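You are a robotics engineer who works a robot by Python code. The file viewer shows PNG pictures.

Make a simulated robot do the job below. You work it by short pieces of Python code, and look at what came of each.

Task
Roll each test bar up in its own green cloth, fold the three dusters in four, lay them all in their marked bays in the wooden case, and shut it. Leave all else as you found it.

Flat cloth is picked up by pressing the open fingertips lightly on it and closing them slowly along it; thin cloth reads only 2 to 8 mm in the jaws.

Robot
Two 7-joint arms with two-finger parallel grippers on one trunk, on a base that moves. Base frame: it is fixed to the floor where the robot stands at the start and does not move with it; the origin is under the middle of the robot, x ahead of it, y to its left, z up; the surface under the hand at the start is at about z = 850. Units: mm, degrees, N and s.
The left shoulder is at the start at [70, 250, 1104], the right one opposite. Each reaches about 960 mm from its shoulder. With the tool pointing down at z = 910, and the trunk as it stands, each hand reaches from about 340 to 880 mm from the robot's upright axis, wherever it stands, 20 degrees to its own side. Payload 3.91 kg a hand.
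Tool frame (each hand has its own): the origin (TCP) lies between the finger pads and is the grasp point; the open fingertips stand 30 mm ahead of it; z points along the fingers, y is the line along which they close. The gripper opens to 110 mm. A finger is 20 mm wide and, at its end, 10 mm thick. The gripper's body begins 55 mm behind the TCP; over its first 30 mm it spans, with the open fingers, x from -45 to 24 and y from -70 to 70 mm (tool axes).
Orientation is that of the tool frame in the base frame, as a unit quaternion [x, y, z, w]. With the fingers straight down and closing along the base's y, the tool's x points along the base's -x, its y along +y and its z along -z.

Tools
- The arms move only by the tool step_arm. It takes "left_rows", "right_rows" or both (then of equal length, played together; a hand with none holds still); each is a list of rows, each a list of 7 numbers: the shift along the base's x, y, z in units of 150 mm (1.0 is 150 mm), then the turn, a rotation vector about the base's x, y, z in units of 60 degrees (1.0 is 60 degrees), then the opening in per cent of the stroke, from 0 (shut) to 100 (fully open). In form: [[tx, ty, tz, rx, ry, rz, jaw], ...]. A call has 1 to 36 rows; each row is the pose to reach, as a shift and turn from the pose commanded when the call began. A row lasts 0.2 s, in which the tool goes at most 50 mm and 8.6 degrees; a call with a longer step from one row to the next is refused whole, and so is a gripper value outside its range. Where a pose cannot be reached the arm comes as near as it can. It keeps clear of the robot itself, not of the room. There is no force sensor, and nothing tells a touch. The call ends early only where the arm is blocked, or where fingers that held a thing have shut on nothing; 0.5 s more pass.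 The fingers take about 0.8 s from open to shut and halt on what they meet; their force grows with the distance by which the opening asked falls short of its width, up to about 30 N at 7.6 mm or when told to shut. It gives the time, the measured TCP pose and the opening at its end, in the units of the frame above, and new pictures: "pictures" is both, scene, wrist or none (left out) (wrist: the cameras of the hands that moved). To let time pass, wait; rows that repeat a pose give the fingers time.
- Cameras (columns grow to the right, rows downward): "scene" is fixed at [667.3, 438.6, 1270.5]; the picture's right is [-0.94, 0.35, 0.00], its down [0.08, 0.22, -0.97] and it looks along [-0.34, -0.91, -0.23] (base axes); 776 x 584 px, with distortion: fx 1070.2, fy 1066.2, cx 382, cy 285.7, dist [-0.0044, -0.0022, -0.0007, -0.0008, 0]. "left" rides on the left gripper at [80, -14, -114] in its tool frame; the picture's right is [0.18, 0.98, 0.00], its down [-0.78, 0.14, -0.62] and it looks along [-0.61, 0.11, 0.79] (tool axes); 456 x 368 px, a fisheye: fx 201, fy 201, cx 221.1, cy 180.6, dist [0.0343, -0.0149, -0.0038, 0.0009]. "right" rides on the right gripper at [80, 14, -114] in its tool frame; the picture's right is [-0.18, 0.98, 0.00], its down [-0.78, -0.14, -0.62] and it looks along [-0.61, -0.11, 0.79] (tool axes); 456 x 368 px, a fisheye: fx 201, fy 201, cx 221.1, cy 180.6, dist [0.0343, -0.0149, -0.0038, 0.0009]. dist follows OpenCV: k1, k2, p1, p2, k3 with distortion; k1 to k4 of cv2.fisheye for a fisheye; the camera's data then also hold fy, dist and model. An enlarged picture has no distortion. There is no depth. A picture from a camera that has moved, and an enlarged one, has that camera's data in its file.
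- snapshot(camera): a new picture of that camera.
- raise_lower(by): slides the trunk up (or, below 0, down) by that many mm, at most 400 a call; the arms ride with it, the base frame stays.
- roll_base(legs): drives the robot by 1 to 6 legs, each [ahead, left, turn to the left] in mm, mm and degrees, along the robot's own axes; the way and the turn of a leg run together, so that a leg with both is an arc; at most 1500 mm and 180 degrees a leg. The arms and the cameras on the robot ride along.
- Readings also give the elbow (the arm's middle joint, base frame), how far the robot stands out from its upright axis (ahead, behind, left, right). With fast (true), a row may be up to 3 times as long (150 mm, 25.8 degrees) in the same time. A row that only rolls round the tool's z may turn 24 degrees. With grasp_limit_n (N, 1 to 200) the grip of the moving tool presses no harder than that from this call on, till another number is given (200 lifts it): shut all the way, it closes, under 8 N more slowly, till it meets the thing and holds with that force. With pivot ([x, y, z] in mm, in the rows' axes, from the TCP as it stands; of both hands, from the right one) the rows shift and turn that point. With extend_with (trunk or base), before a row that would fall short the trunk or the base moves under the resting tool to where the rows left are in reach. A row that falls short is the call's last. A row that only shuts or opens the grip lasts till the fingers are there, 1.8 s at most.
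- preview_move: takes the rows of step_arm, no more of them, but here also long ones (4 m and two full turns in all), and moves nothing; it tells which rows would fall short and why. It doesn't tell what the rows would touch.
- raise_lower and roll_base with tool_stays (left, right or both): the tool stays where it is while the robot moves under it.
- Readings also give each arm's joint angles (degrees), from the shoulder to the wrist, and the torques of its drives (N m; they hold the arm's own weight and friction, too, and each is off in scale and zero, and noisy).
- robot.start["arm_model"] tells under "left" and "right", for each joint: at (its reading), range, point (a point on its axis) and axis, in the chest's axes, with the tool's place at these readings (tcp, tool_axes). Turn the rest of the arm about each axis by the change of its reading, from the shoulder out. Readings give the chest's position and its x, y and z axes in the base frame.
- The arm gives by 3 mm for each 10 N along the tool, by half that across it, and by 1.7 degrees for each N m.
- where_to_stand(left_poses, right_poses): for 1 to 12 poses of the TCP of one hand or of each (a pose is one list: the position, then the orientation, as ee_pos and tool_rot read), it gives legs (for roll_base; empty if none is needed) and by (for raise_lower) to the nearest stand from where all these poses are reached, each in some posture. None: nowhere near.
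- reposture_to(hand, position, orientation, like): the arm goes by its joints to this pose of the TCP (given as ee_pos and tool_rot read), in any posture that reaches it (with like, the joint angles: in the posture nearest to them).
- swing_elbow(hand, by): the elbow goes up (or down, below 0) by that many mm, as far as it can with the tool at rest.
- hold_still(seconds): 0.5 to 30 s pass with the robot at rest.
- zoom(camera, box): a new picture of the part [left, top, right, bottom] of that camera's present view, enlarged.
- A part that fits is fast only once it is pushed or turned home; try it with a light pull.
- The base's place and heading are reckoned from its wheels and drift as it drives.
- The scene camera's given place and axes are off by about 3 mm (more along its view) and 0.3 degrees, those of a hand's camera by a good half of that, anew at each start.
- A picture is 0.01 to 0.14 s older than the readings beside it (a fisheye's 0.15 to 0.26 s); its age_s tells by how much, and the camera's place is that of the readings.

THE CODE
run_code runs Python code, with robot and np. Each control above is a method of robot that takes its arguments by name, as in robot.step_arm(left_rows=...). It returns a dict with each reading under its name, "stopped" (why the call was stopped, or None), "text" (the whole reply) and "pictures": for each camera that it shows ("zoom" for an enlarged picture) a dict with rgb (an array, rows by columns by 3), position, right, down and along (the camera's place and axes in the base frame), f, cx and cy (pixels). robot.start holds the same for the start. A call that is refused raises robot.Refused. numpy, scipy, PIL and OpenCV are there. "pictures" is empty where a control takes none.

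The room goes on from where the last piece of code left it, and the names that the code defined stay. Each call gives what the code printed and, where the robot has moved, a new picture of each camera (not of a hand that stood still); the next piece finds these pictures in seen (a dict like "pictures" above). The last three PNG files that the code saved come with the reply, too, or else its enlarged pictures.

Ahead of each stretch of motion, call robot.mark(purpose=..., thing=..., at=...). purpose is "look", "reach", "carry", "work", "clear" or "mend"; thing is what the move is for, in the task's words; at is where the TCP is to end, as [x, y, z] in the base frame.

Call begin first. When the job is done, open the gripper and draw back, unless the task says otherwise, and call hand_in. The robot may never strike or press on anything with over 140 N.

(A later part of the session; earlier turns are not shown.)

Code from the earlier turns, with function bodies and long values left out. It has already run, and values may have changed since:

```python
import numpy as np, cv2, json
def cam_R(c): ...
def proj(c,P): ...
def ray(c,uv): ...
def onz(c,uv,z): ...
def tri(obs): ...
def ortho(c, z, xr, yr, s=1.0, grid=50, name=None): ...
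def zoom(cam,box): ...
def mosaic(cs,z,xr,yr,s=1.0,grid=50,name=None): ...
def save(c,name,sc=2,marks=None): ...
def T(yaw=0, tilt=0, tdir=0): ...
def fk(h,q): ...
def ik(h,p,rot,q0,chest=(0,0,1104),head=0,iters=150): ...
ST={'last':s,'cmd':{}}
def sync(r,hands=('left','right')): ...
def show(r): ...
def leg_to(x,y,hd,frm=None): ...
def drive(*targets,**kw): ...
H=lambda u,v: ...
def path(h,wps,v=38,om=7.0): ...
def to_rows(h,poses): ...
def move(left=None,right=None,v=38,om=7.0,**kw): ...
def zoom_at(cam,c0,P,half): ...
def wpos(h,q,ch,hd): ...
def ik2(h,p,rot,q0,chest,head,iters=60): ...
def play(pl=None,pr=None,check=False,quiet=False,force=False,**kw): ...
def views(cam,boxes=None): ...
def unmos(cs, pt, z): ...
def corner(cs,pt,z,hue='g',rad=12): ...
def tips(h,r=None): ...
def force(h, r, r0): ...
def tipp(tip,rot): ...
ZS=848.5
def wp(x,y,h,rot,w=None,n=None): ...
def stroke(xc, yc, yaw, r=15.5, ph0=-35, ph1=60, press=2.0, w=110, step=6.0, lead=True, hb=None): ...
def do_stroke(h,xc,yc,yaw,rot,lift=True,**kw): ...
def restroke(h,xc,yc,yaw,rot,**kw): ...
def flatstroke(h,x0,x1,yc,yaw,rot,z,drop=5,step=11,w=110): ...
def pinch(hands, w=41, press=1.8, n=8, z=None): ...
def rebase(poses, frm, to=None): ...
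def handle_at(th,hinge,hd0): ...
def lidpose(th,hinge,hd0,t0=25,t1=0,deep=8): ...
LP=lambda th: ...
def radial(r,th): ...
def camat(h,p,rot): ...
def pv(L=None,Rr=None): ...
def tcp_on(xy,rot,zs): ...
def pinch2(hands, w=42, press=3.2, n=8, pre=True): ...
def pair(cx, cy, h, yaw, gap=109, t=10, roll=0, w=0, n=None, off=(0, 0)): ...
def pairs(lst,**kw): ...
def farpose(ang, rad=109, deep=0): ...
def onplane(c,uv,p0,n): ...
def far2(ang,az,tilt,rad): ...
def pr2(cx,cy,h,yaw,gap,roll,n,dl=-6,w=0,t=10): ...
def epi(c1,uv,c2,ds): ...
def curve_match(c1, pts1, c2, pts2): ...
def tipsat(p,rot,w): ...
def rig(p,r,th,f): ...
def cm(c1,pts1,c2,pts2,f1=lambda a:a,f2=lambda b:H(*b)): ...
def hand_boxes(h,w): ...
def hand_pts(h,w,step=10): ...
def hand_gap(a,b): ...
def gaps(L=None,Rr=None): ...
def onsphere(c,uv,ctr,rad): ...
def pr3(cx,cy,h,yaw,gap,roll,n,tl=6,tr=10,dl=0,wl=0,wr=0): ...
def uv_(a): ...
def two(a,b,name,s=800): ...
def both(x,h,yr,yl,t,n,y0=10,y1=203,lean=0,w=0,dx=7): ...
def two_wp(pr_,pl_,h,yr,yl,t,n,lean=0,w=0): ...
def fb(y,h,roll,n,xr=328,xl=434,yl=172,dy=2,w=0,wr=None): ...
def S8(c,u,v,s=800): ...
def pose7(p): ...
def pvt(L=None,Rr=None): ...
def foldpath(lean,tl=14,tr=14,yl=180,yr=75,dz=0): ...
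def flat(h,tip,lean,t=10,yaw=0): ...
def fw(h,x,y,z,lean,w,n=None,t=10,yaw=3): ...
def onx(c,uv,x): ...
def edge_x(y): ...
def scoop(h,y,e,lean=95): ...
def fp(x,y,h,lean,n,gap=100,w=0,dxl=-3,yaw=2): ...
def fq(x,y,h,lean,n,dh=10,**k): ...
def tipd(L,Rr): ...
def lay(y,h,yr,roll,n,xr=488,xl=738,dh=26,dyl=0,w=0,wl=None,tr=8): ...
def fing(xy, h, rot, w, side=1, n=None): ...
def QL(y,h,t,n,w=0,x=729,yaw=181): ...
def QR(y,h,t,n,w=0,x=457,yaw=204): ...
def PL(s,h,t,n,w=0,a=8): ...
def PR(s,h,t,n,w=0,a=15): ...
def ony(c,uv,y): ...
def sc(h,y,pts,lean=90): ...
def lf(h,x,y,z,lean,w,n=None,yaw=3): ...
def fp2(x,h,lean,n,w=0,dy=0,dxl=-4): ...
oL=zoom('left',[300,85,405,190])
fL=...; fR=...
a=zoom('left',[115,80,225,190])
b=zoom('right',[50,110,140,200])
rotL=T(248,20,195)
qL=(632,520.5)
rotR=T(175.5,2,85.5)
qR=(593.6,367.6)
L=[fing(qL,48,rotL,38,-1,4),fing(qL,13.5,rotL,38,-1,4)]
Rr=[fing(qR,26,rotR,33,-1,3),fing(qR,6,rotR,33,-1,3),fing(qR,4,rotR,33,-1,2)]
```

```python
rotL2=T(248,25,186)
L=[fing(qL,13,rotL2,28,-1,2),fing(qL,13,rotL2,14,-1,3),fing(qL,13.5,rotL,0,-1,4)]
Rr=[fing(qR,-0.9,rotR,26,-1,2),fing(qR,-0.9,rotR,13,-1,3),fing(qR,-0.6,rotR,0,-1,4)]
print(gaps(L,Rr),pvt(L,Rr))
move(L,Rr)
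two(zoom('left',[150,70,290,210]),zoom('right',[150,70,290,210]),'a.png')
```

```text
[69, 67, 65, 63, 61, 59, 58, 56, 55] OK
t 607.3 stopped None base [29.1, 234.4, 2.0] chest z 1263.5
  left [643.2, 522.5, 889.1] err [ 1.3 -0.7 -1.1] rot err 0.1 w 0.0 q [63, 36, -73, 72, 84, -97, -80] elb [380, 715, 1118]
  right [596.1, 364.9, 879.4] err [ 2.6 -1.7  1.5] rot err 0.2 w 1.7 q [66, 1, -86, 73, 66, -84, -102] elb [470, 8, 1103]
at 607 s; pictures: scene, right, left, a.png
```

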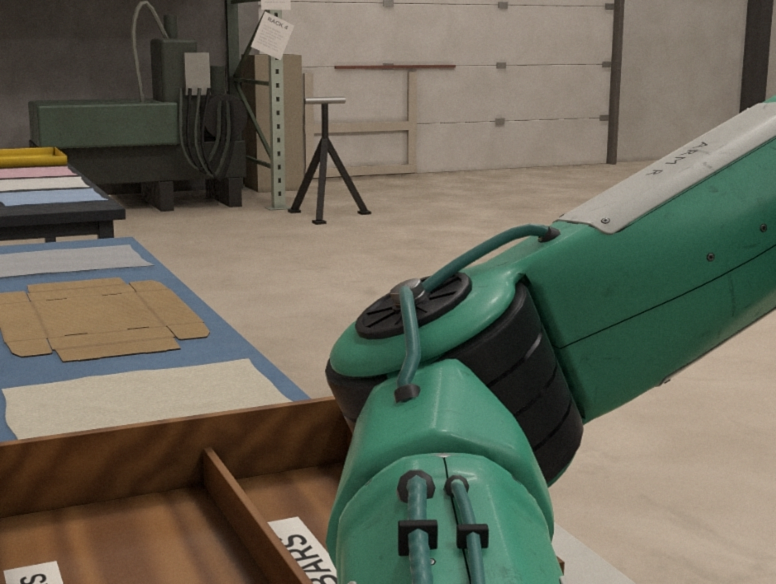

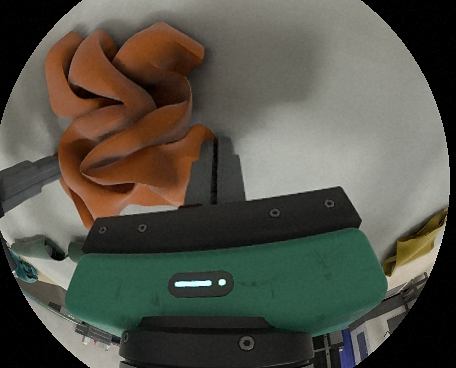

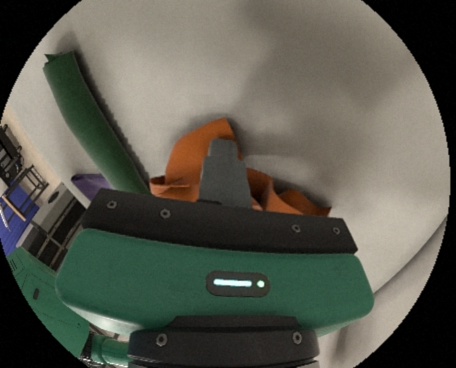

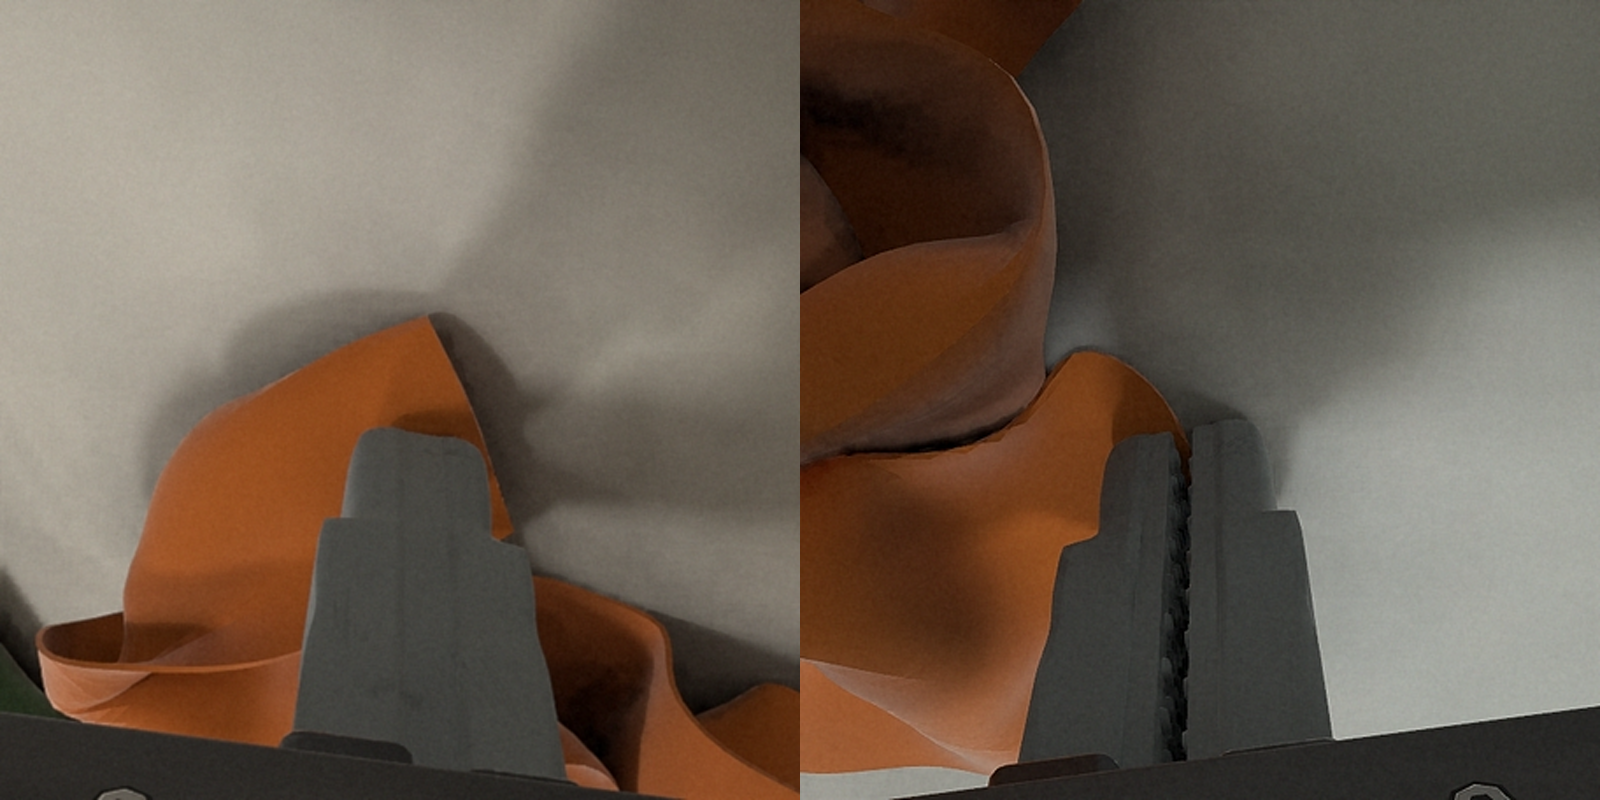

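```python
rotL3=T(248,32,175)
robot.mark(purpose='mend',thing='orange duster',at=[650,520,895])
L=[fing(qL,20,rotL,22,-1,2),fing(qL,30,rotL3,44,-1,3)]
print(gaps(L,None),pvt(L,None))
move(L,None)
gL=zoom('left',[150,70,290,210]); gR=zoom('right',[20,110,130,220]); two(gL,gR,'a.png')
```

```text
[55, 55, 54, 54, 55] OK
t 608.8 stopped None base [29.1, 234.4, 2.0] chest z 1263.6
  left [666.3, 510.9, 892.0] err [ 1.2 -0.3 -0.8] rot err 0.3 w 40.1 q [68, 25, -78, 53, 84, -110, -85] elb [428, 644, 1126]
  right [596.0, 365.0, 879.4] err [ 2.5 -1.6  1.5] rot err 0.2 w 1.7 q [66, 1, -86, 73, 66, -84, -102] elb [470, 8, 1103]
at 609 s; pictures: scene, left, a.png
```

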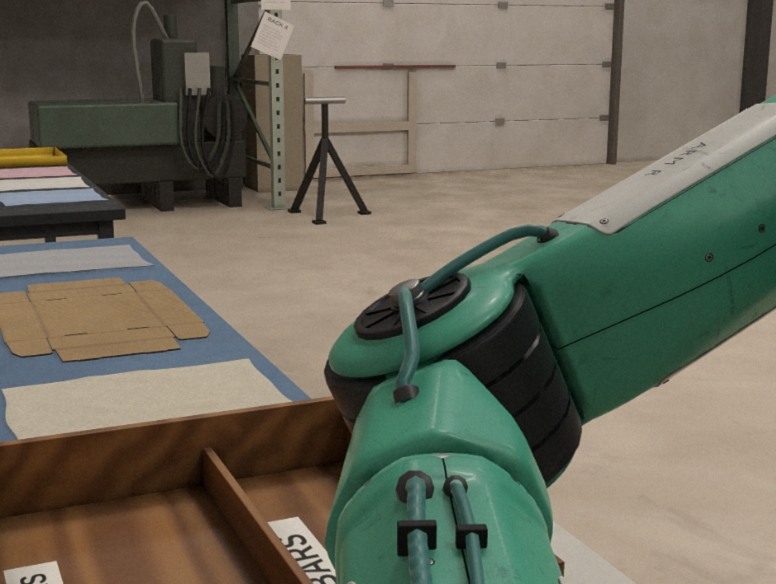

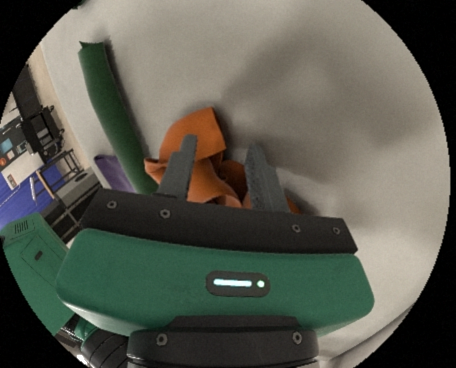

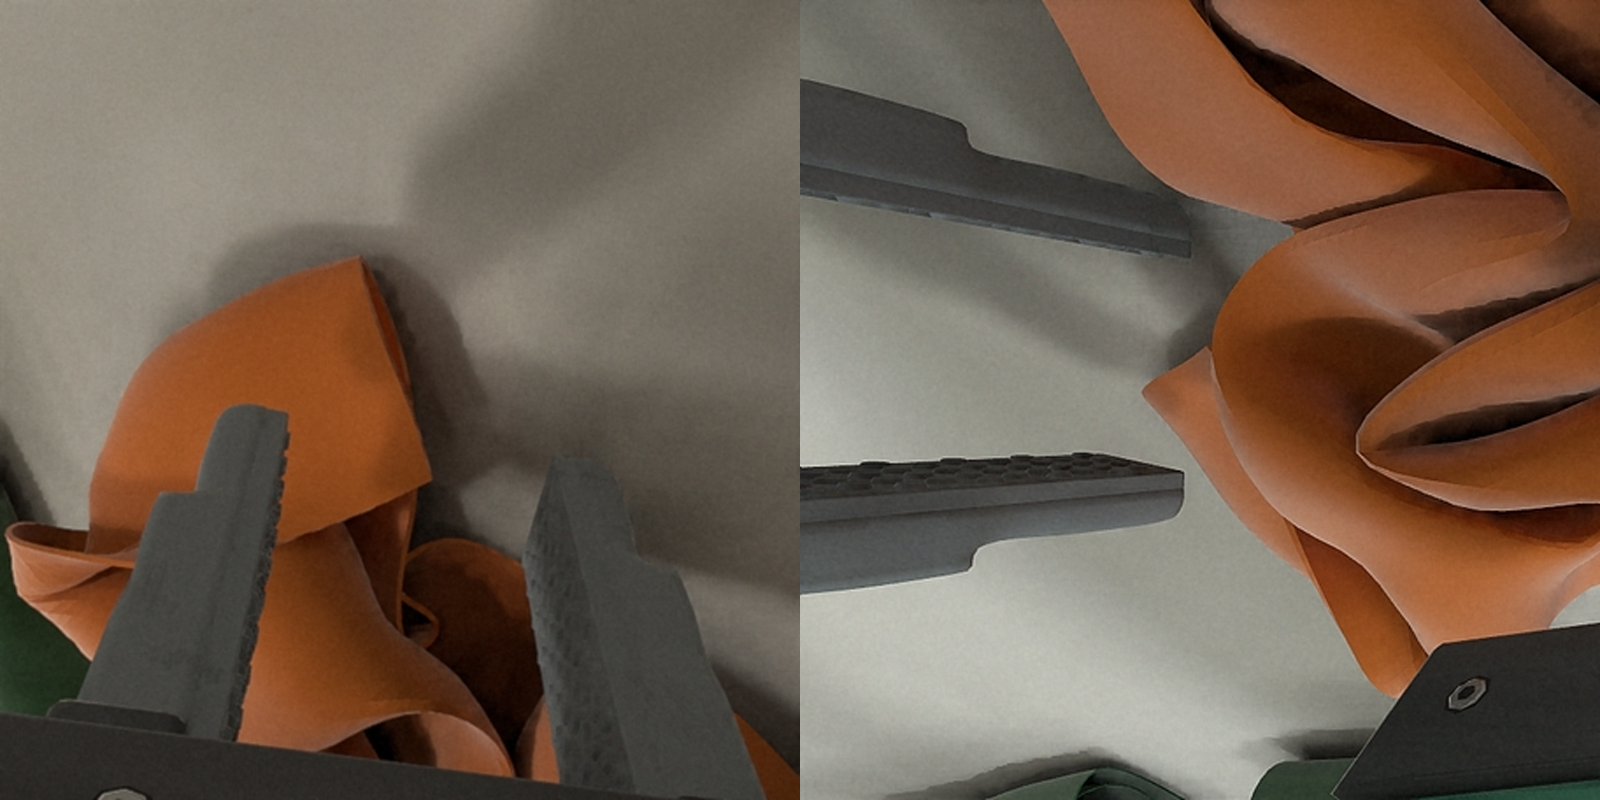

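```python
P,e=tri([(gL,S8(gL,431,481)),(gR,S8(gR,407,347))]); print(P-[0,0,ZS],e)
print(tri([(gL,S8(gL,360,258)),(gR,S8(gR,343,392))]))
print(onz(gL,S8(gL,412,470),ZS+1).round(1),onz(gL,S8(gL,403,600),ZS+1).round(1),onz(gL,S8(gL,290,540),ZS+18).round(1))
```

```text
[649.  510.5  12.6] [0.8 0.8]
(array([641. , 545.6, 854.9]), array([0.5, 0.5]))
[[637.6 505.3 849.5]] [[628.2 474.4 849.5]] [[618.7 497.6 866.5]]
at 609 s; pictures: none, as the robot has not moved
```

```python
rotL4=T(243,26,158)
L=[fing((660,505),3,rotL4,44,1,3),fing((641,514.5),3.5,rotL4,42,1,4),fing((632,519),8,rotL4,34,1,2)]
print(gaps(L,None),pvt(L,None))
move(L,None)
gL=zoom('left',[150,70,290,210]); gR=zoom('right',[20,110,130,220]); two(gL,gR,'a.png')
```

```text
[49, 41, 37, 36, 36, 36, 36, 36, 36] OK
t 610.9 stopped None base [29.1, 234.4, 2.0] chest z 1263.0
  left [632.0, 521.4, 889.9] err [ 1.4  0.3 -1. ] rot err 0.3 w 30.0 q [67, 32, -81, 71, 79, -106, -80] elb [402, 692, 1129]
  right [596.0, 365.0, 879.4] err [ 2.5 -1.6  1.5] rot err 0.2 w 1.7 q [66, 1, -86, 73, 66, -84, -102] elb [470, 8, 1102]
at 611 s; pictures: scene, left, a.png
```

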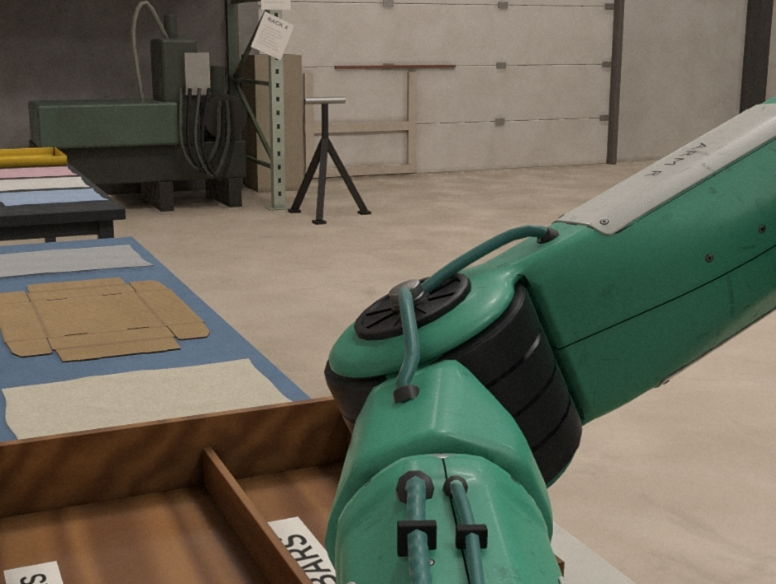

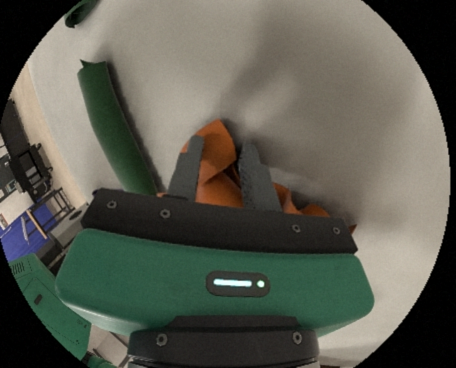

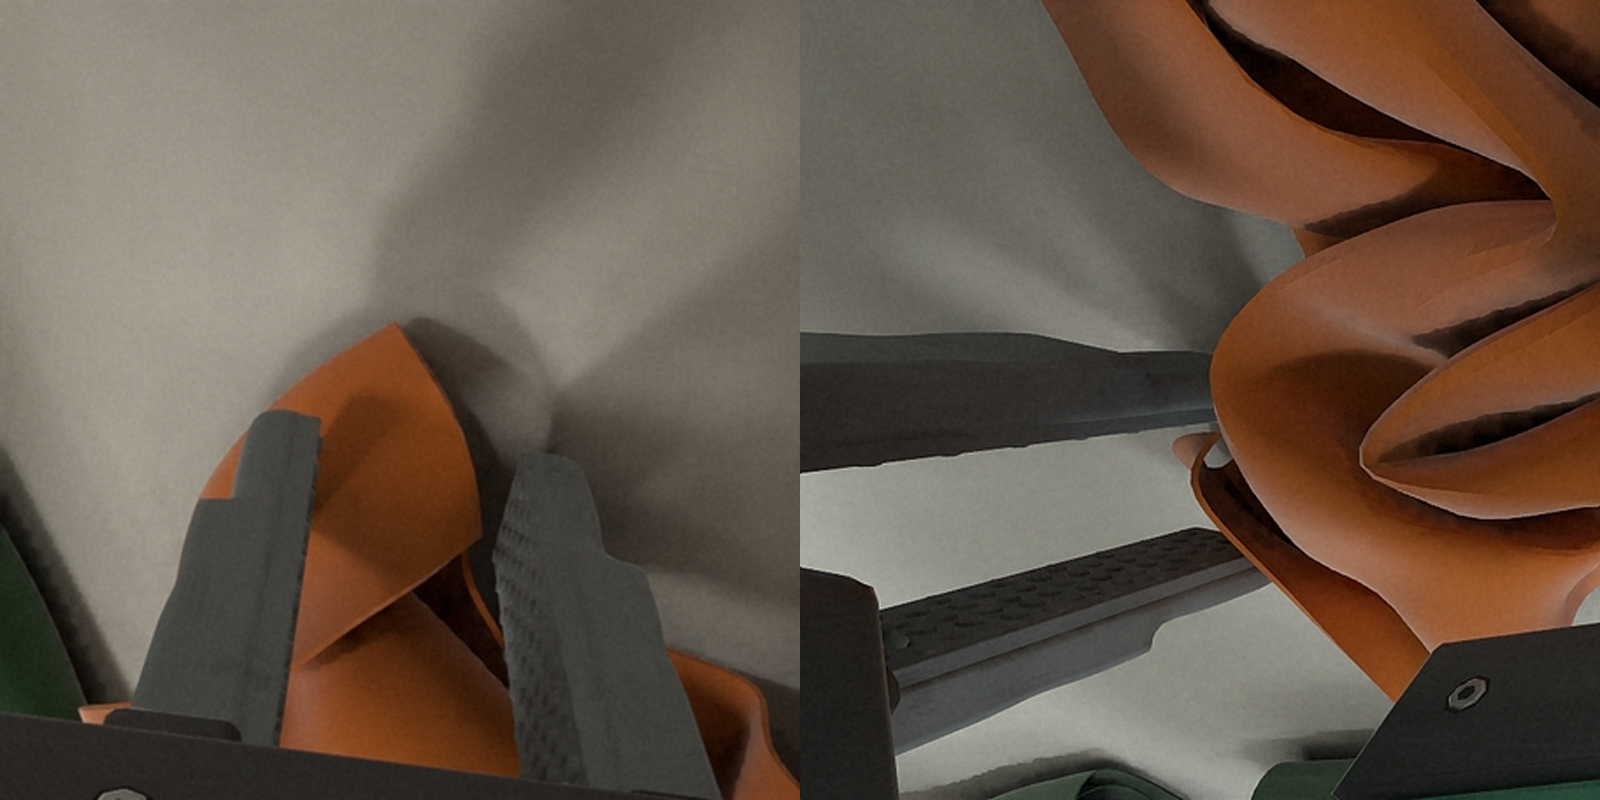

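```python
rotL5=T(243,18,170)
L=[fing((627,520),5,rotL5,22,1,3),fing((618,522),7,rotL5,0,1,5)]
print(gaps(L,None),pvt(L,None))
move(L,None)
gL=zoom('left',[150,70,290,210]); gR=zoom('right',[20,110,130,220]); two(gL,gR,'a.png')
```

```text
[37, 38, 39, 39, 38, 37, 37, 36] OK
t 614.1 stopped None base [29.1, 234.4, 2.0] chest z 1263.0
  left [628.8, 520.0, 883.0] err [ 1.7 -0.4 -1. ] rot err 0.1 w 2.5 q [64, 37, -77, 77, 79, -98, -79] elb [381, 717, 1123]
  right [596.0, 365.0, 879.4] err [ 2.5 -1.6  1.5] rot err 0.2 w 1.7 q [66, 1, -86, 73, 66, -84, -102] elb [470, 8, 1102]
at 614 s; pictures: scene, left, a.png
```

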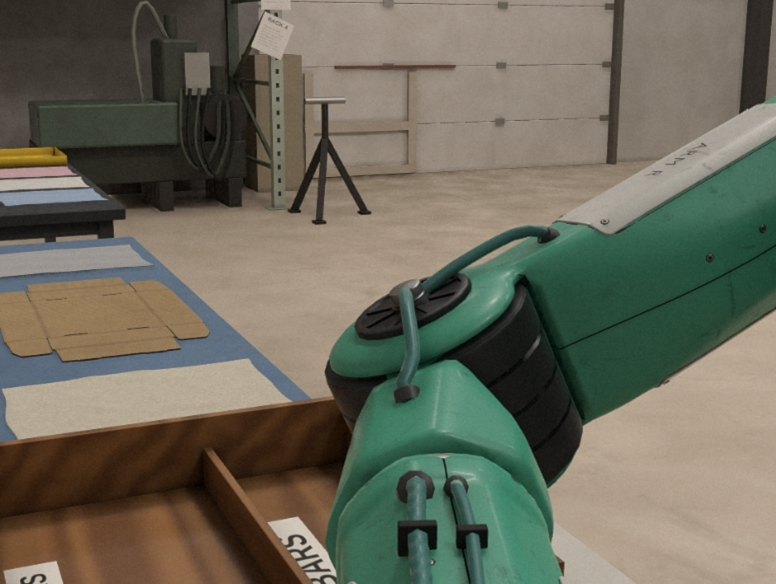

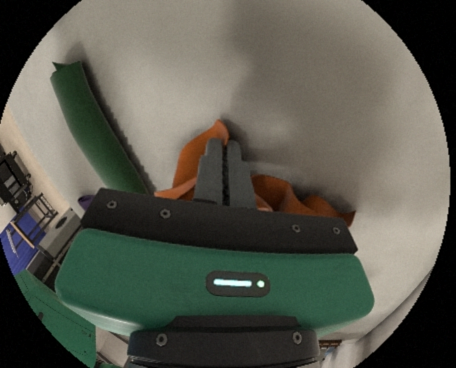

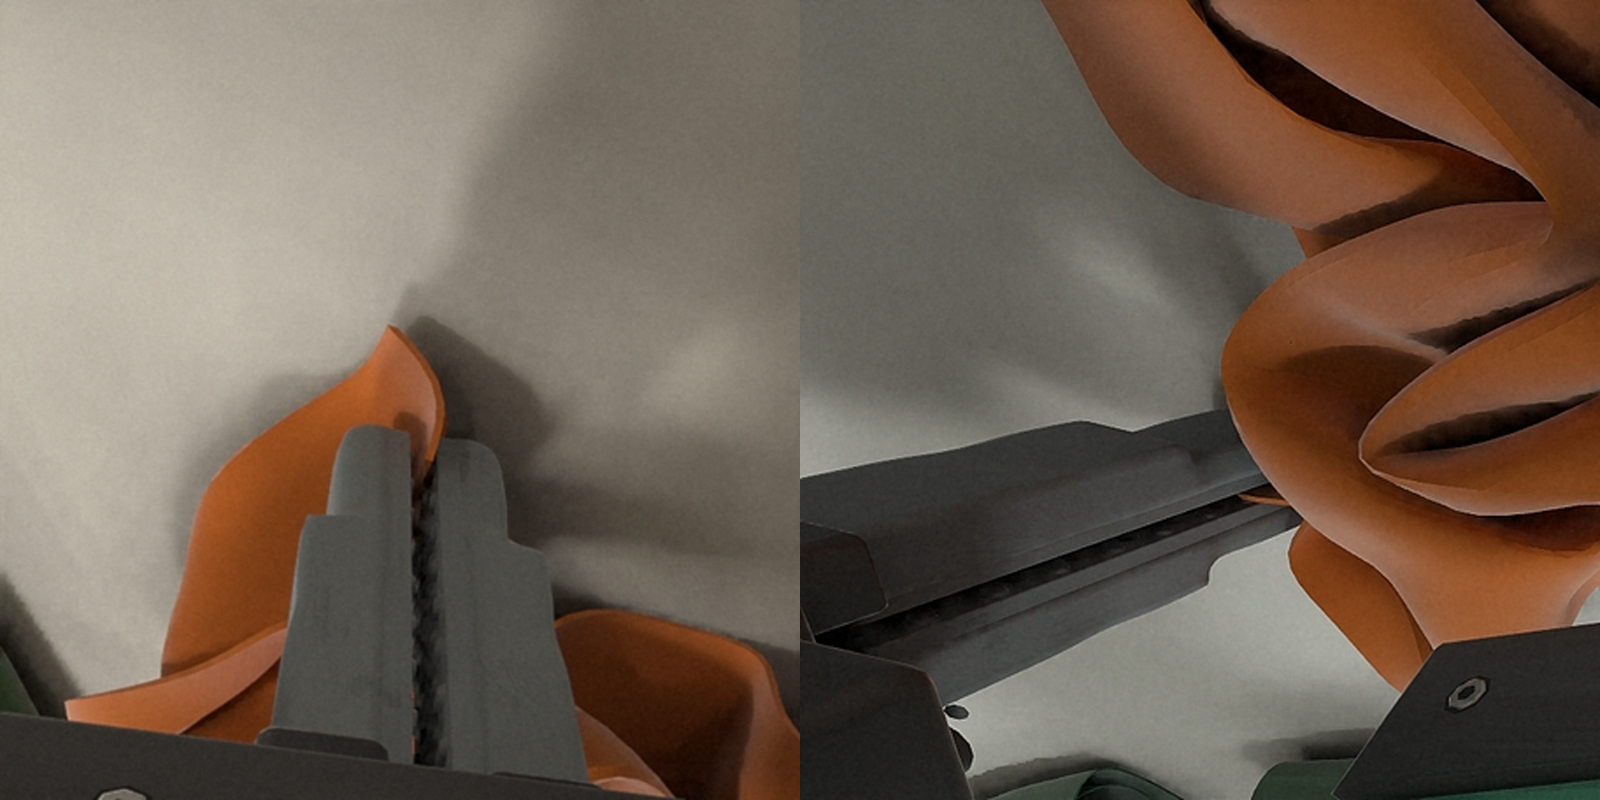

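```python
L=[wp(622,524,50,T(246,14,200),0,2),wp(626,532,140,T(262,12,250),0,3),wp(622,510,235,T(285,12,290),0,3)]
Rr=[wp(596,362,44,T(175,4,86),0,2),wp(612,322,140,T(165,10,86),0,3),wp(664,280,235,T(160,12,100),0,3)]
print(tipd(L,Rr),gaps(L,Rr),pvt(L,Rr))
if min(gaps(L,Rr))>15 and pvt(L,Rr)=='OK':
    robot.mark(purpose='work',thing='orange duster',at=list(L[-1][0]))
    move(L,Rr)
    two(robot.snapshot(camera='left')['pictures']['left'],robot.snapshot(camera='right')['pictures']['right'],'a.png')
```

```text
[159, 164, 176, 194, 210, 223, 234, 238, 234] [44, 56, 75, 103, 123, 136, 150, 157, 152] OK
t 616.5 stopped None base [29.1, 234.4, 2.0] chest z 1262.8
  left [621.8, 516.5, 1111.8] err [ 1.9  0.6 -1. ] rot err 0.5 w 2.3 q [74, 50, -63, 101, 88, -96, -29] elb [338, 790, 1199]
  right [667.9, 273.4, 1112.0] err [ 2.8 -0.5 -0.8] rot err 0.3 w 1.7 q [80, 13, -68, 79, 83, -97, -95] elb [495, -78, 1199]
at 616 s; pictures: scene, right, left, a.png
```

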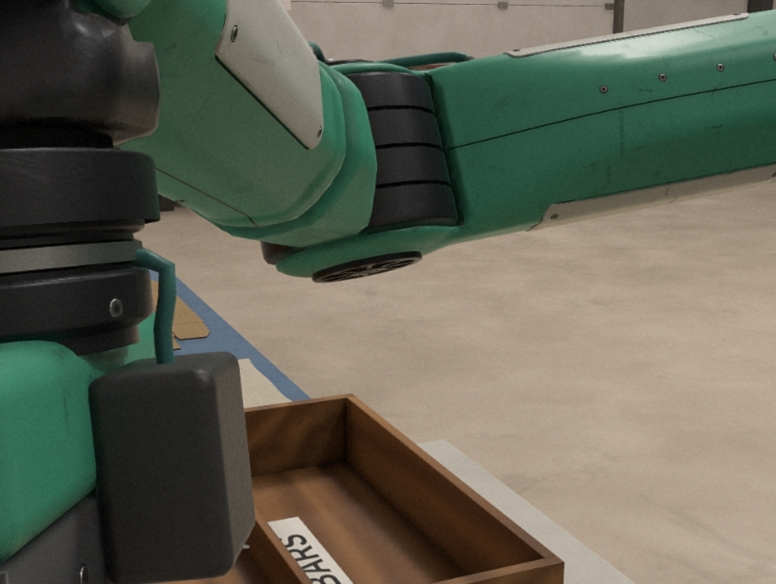

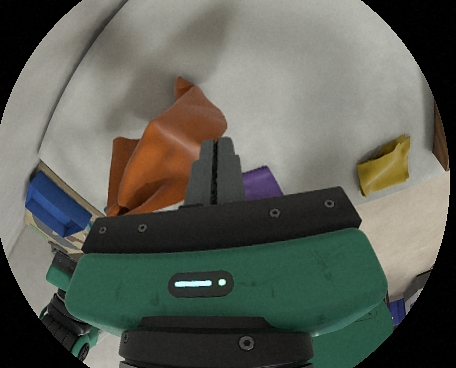

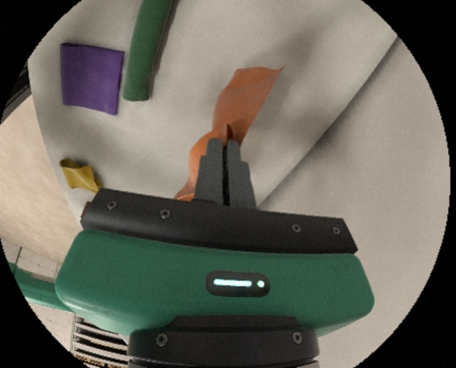

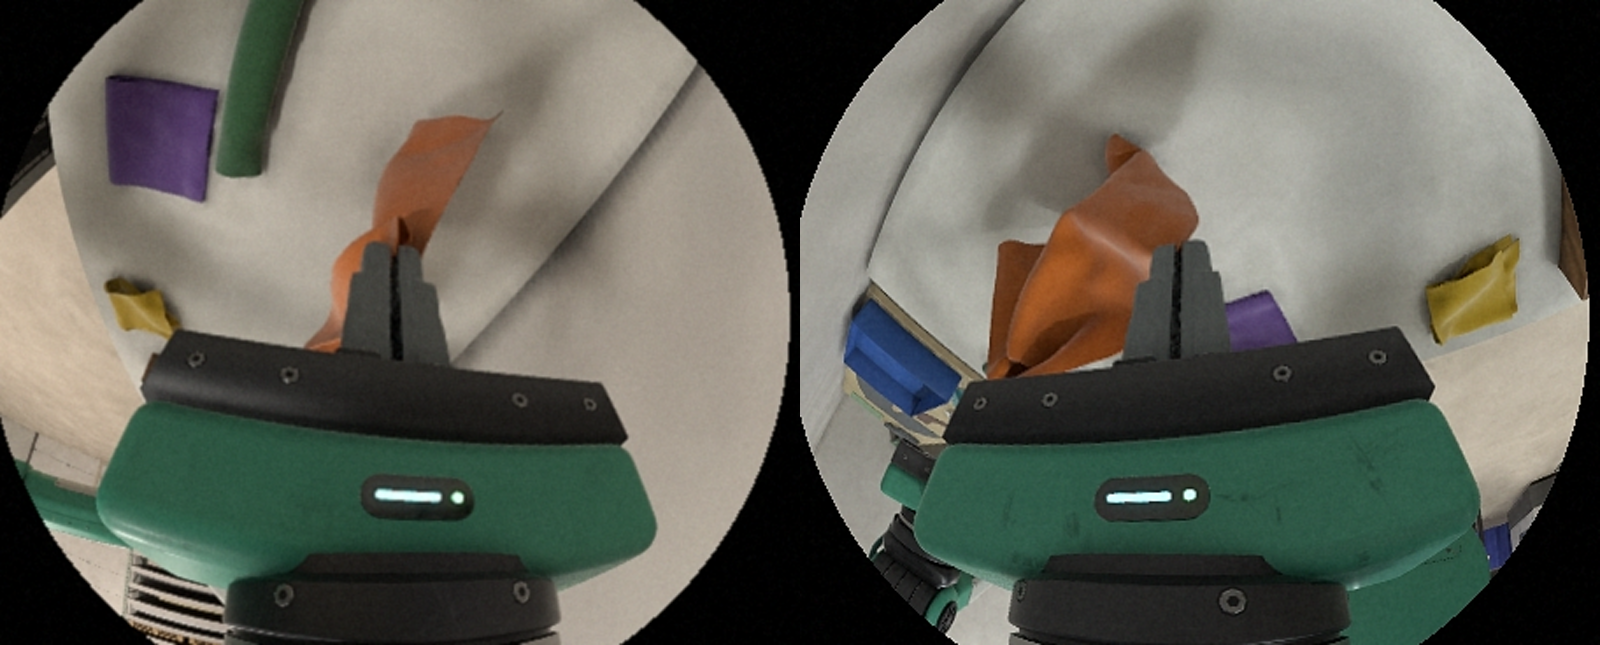

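```python
def TT(yaw,inw,roll):
    # inw: tilt toward +x (deg), roll: tilt toward -y (deg)
    return T(yaw,float(np.hypot(inw,roll)),float(np.degrees(np.arctan2(-roll,inw))))
L=[wp(588,455,300,T(310,12,315),0,3),wp(520,360,325,TT(342,14,3),0,4),wp(480,310,318,TT(360,15,0),0,3)]
Rr=[wp(712,250,300,T(165,12,130),0,3),wp(752,268,325,TT(175,-14,-3),0,4),wp(740,312,318,TT(180,-15,0),0,3)]
print(tipd(L,Rr),gaps(L,Rr),pvt(L,Rr))
if min(gaps(L,Rr))>15 and pvt(L,Rr)=='OK' and max(tipd(L,Rr))<=262:
    robot.mark(purpose='work',thing='orange duster',at=list(L[-1][0]))
    move(L,Rr)
    VL=views('left'); VR=views('right')
    two(VL[0],VR[0],'a.png')
    two(zoom('left',[150,40,290,180]),zoom('right',[150,40,290,180]),'b.png')
```

```text
[239, 247, 250, 246, 243, 243, 244, 242, 243, 251, 260] [158, 169, 174, 174, 177, 184, 188, 189, 192, 203, 213] right hand would fall short: row 9, 10, 11 (row 9: the arm is stretched; short by 4.0 mm and 0.0 degrees; the last pose is in reach with the trunk mov
at 619 s; pictures: scene
```

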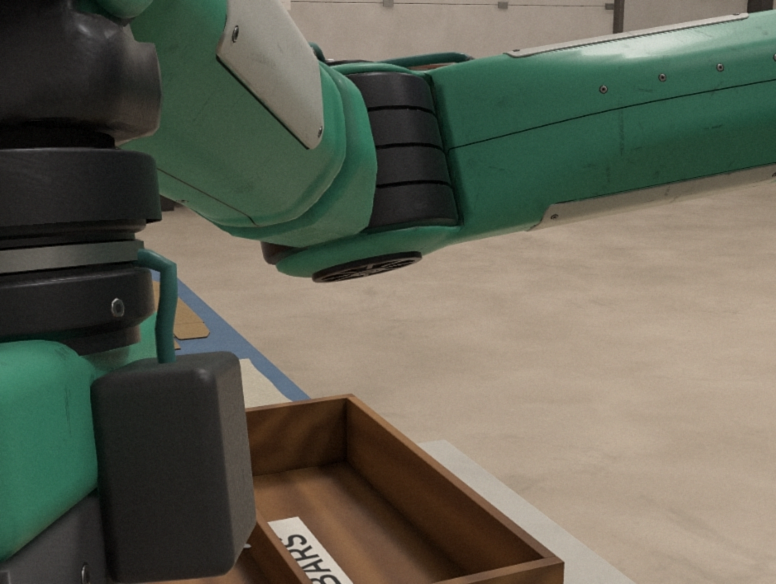

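```python
def OL(y,h,roll,n,w=0,x=472): return wp(x,y,h,TT(360,14,roll),w,n)
def OR(y,h,roll,n,w=0,x=732): return wp(x,y,h,TT(180,-3,roll),w,n)
L=[wp(584,452,300,T(310,12,315),0,3),wp(512,352,325,TT(342,14,3),0,4),OL(300,318,0,3)]
Rr=[wp(704,248,300,T(165,10,125),0,3),wp(742,258,325,TT(175,-5,-3),0,4),OR(300,318,0,3)]
print(tipd(L,Rr),gaps(L,Rr),pvt(L,Rr))
pp=[(282,286,0,2),(244,250,0,2),(190,196,-4,2),(136,138,-8,2),(86,88,-12,2),(40,52,-14,2),(80,94,-6,3),(128,130,2,2),(162,110,12,2),(196,80,22,2),(234,46,26,2),(280,14,28,3)]
L2=L+[OL(*p) for p in pp]; R2=Rr+[OR(*p) for p in pp]
print(min(gaps(L2,R2)),pvt(L2,R2))
```

```text
[238, 246, 247, 243, 241, 241, 243, 242, 243, 252, 260] [157, 166, 168, 166, 167, 172, 174, 173, 174, 183, 193] OK
157 right hand would fall short: row 18, 19 (row 18: joint 2 at its end (1 is at the shoulder); short by 3.0 mm and 0.0 degrees; the last pose is in reach
at 619 s; pictures: scene
```

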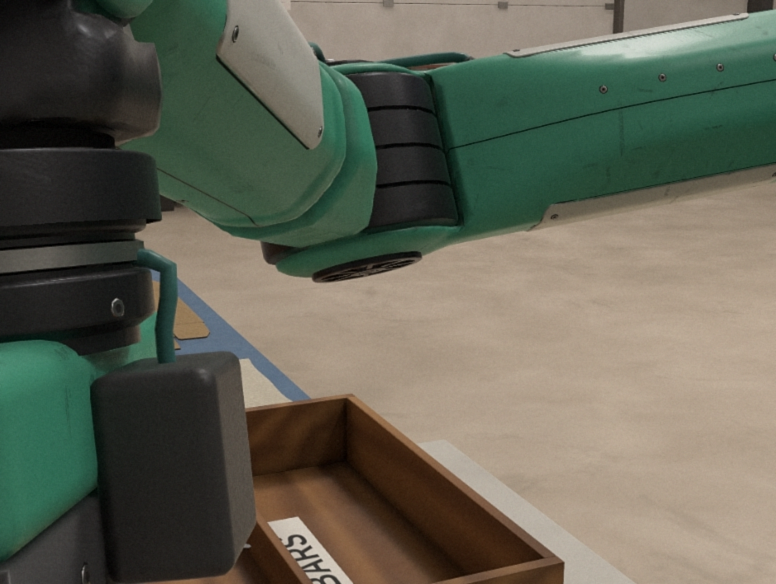

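```python
robot.mark(purpose='work',thing='orange duster',at=list(L[-1][0]))
move(L,Rr)
VL=views('left'); VR=views('right')
two(VL[0],VR[0],'a.png')
two(zoom('left',[150,40,290,180]),zoom('right',[150,40,290,180]),'b.png')
```

```text
t 622.2 stopped None base [29.1, 234.4, 2.0] chest z 1262.9
  left [466.9, 300.1, 1195.0] err [ 2.2  0.1 -0.6] rot err 0.4 w 2.5 q [100, 28, -80, 125, 92, -98, 95] elb [437, 667, 1332]
  right [735.8, 299.1, 1195.2] err [ 2.2 -0.9 -1.3] rot err 0.3 w 1.7 q [94, -2, -73, 48, 84, -107, -128] elb [501, 31, 1296]
at 623 s; pictures: scene, right, left, a.png, b.png
```

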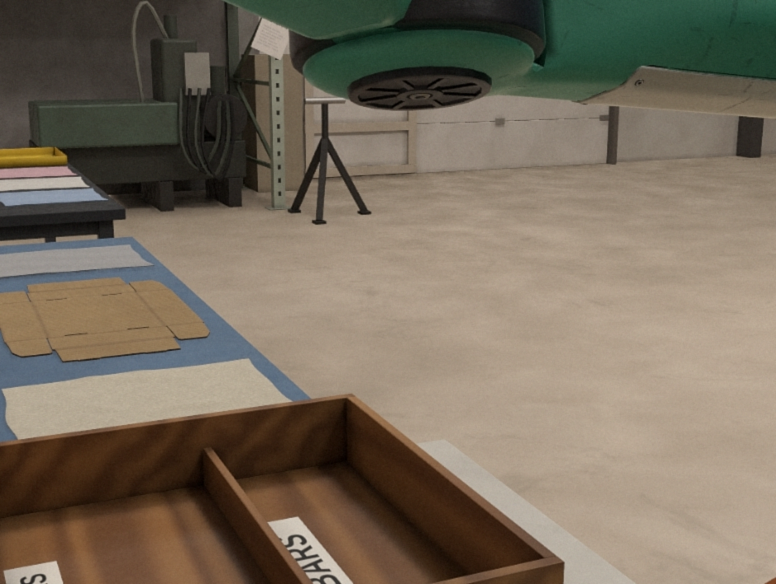

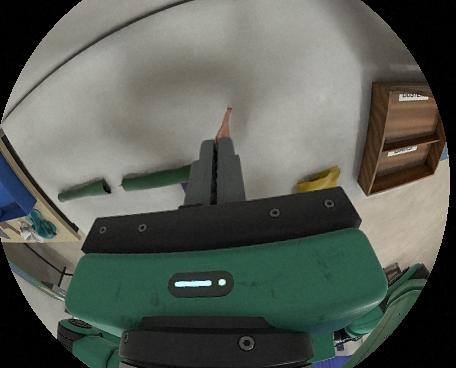

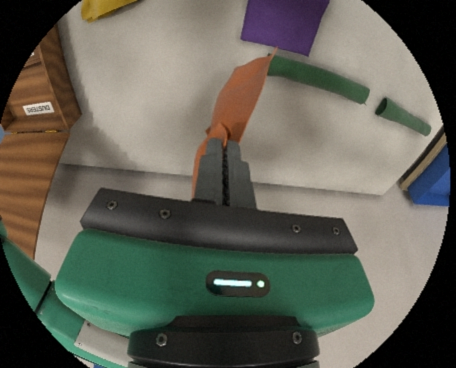

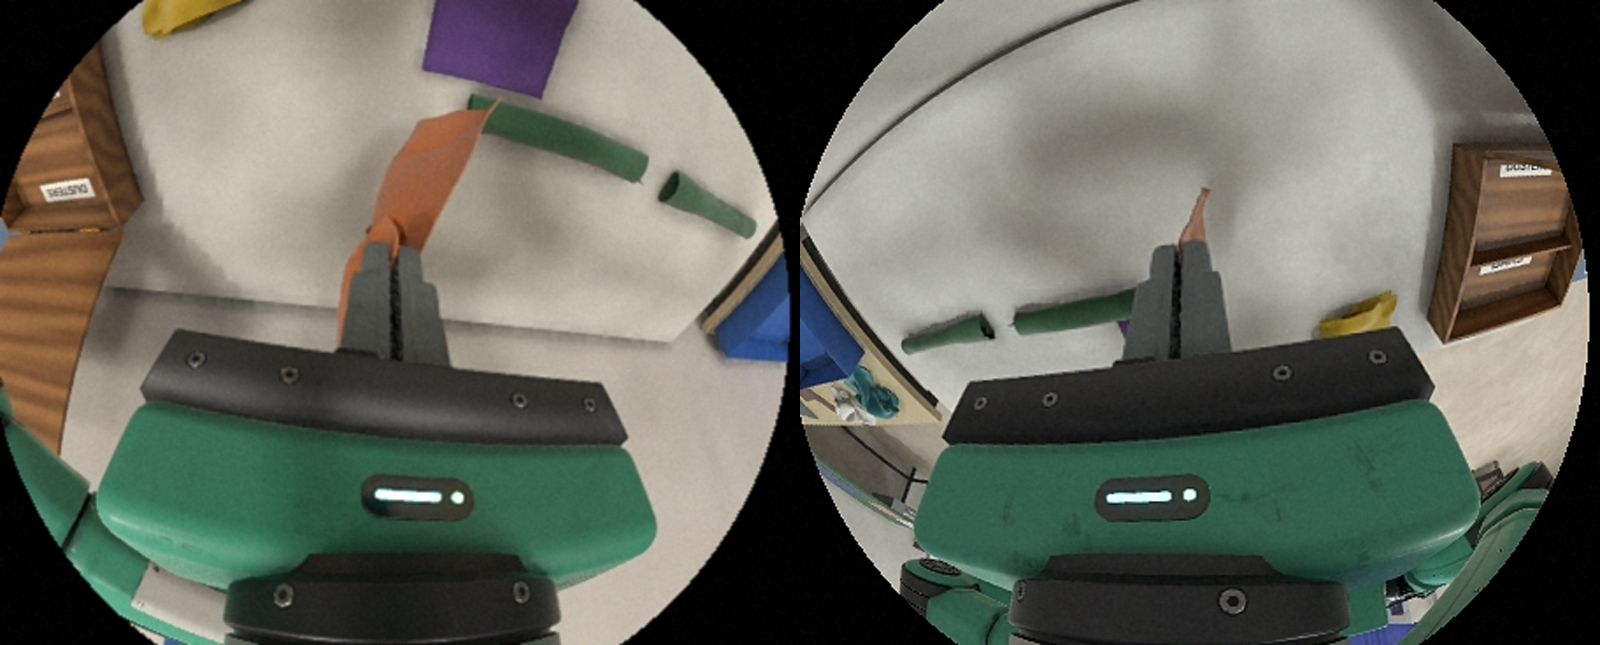

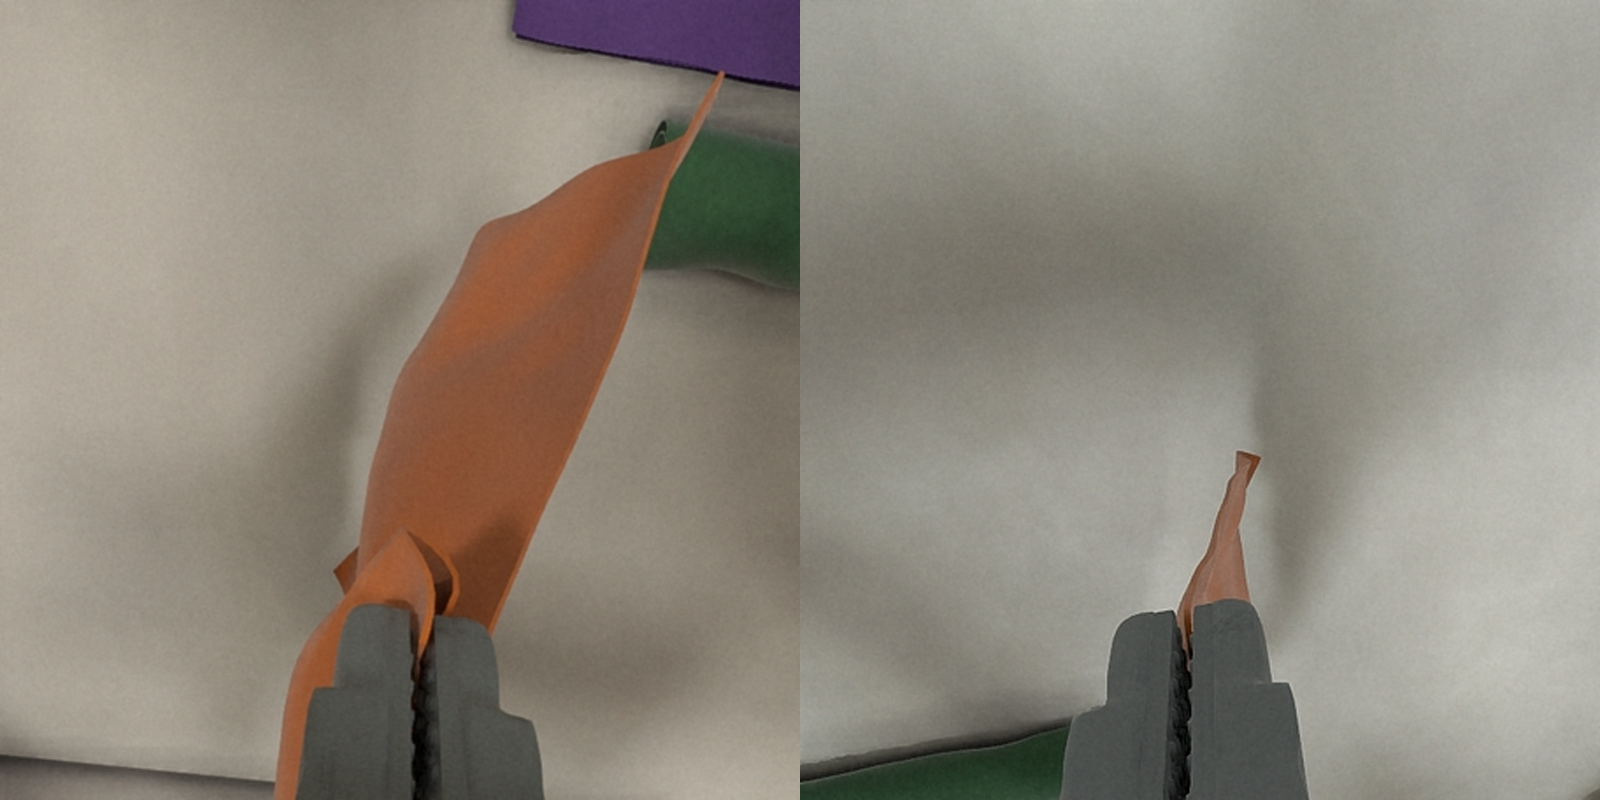

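```python
zl=zoom('left',[150,40,290,180]); zr=zoom('right',[150,40,290,180])
gl=np.array(ST['last']['left_ee_pos'])+ST['cmd']['left'][1].apply([0,0,30]); gr=np.array(ST['last']['right_ee_pos'])+ST['cmd']['right'][1].apply([0,0,30])
print(zl['position'],gl,zr['position'],gr)
for d in (150,200,250,280,300):
    print(d,[ (onz(zl,S8(zl,u,v),gl[2]-d)[0]-[0,0,ZS]).round(0) for u,v in [(722,73),(483,225),(335,573)]],(onz(zr,S8(zr,448,454),gr[2]-d)[0]-[0,0,ZS]).round(0))
two(zoom('left',[185,110,255,180]),zoom('right',[190,95,260,165]),'a.png')
```

```text
[ 361.5  286.4 1287.2] [ 474.15765687  300.1        1165.89112821] [ 820.9  283.  1304.1] [ 734.22992131  299.1        1165.24111396]
150 [array([412., 357., 167.]), array([454., 310., 167.]), array([574., 284., 167.])] [713. 286. 167.]
200 [array([422., 370., 117.]), array([471., 314., 117.]), array([613., 284., 117.])] [694. 286. 117.]
250 [array([431., 383.,  67.]), array([488., 319.,  67.]), array([653., 283.,  67.])] [675. 287.  67.]
280 [array([437., 391.,  37.]), array([499., 321.,  37.]), array([676., 283.,  37.])] [664. 287.  37.]
300 [array([441., 396.,  17.]), array([505., 323.,  17.]), array([692., 283.,  17.])] [656. 287.  17.]
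at 624 s; pictures: a.png
```

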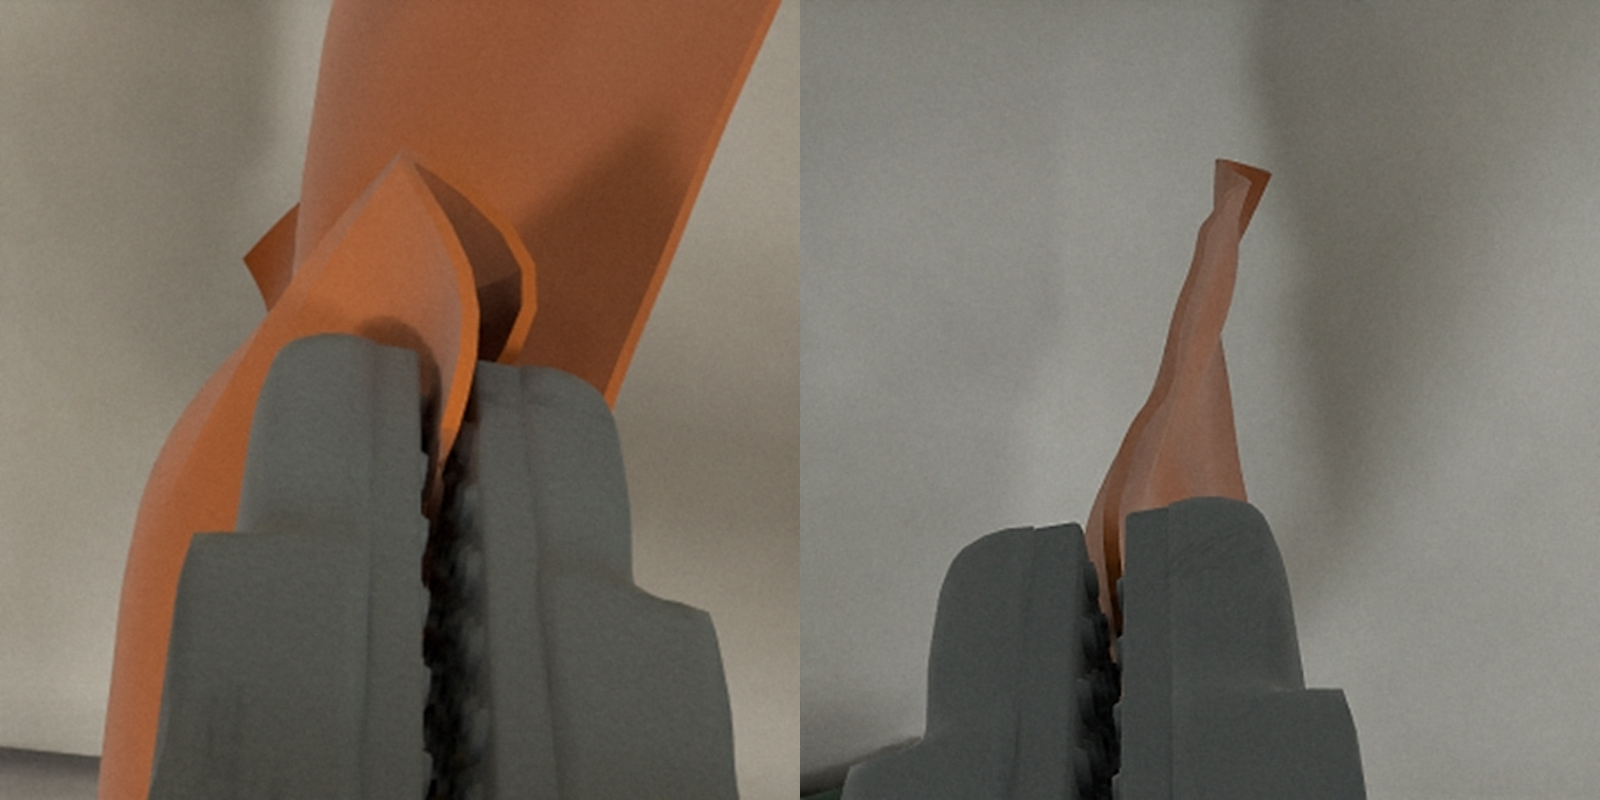

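```python
r0=ST['last']
for x in (465,459,454):
    r=move([OL(298,320,0,2,x=x)],None,quiet=True)
    F=force('right',r,r0); F2=force('left',r,r0); print(x,F,F2,r['left_width'],r['right_width'],r['right_ee_pos'],r['left_ee_pos'])
    if abs(F[0])>2.0: break
two(zoom('left',[130,30,310,210]),zoom('right',[150,60,290,200]),'a.png')
```

```text
465 [-1.  -0.5  0.5] [ 0.3 -0.4  0. ] 2.5 1.7 [735.8, 298.9, 1195.2] [459.9, 297.9, 1197.1]
459 [-2.  -1.4  0.5] [ 1.3 -2.   0.6] 2.5 1.7 [735.8, 299.0, 1195.1] [454.2, 298.0, 1196.3]
454 [-4.  -0.4  0.9] [ 3.9 -1.9  0.2] 2.5 1.7 [735.3, 299.3, 1195.0] [449.4, 298.1, 1196.7]
at 627 s; pictures: scene, left, a.png
```

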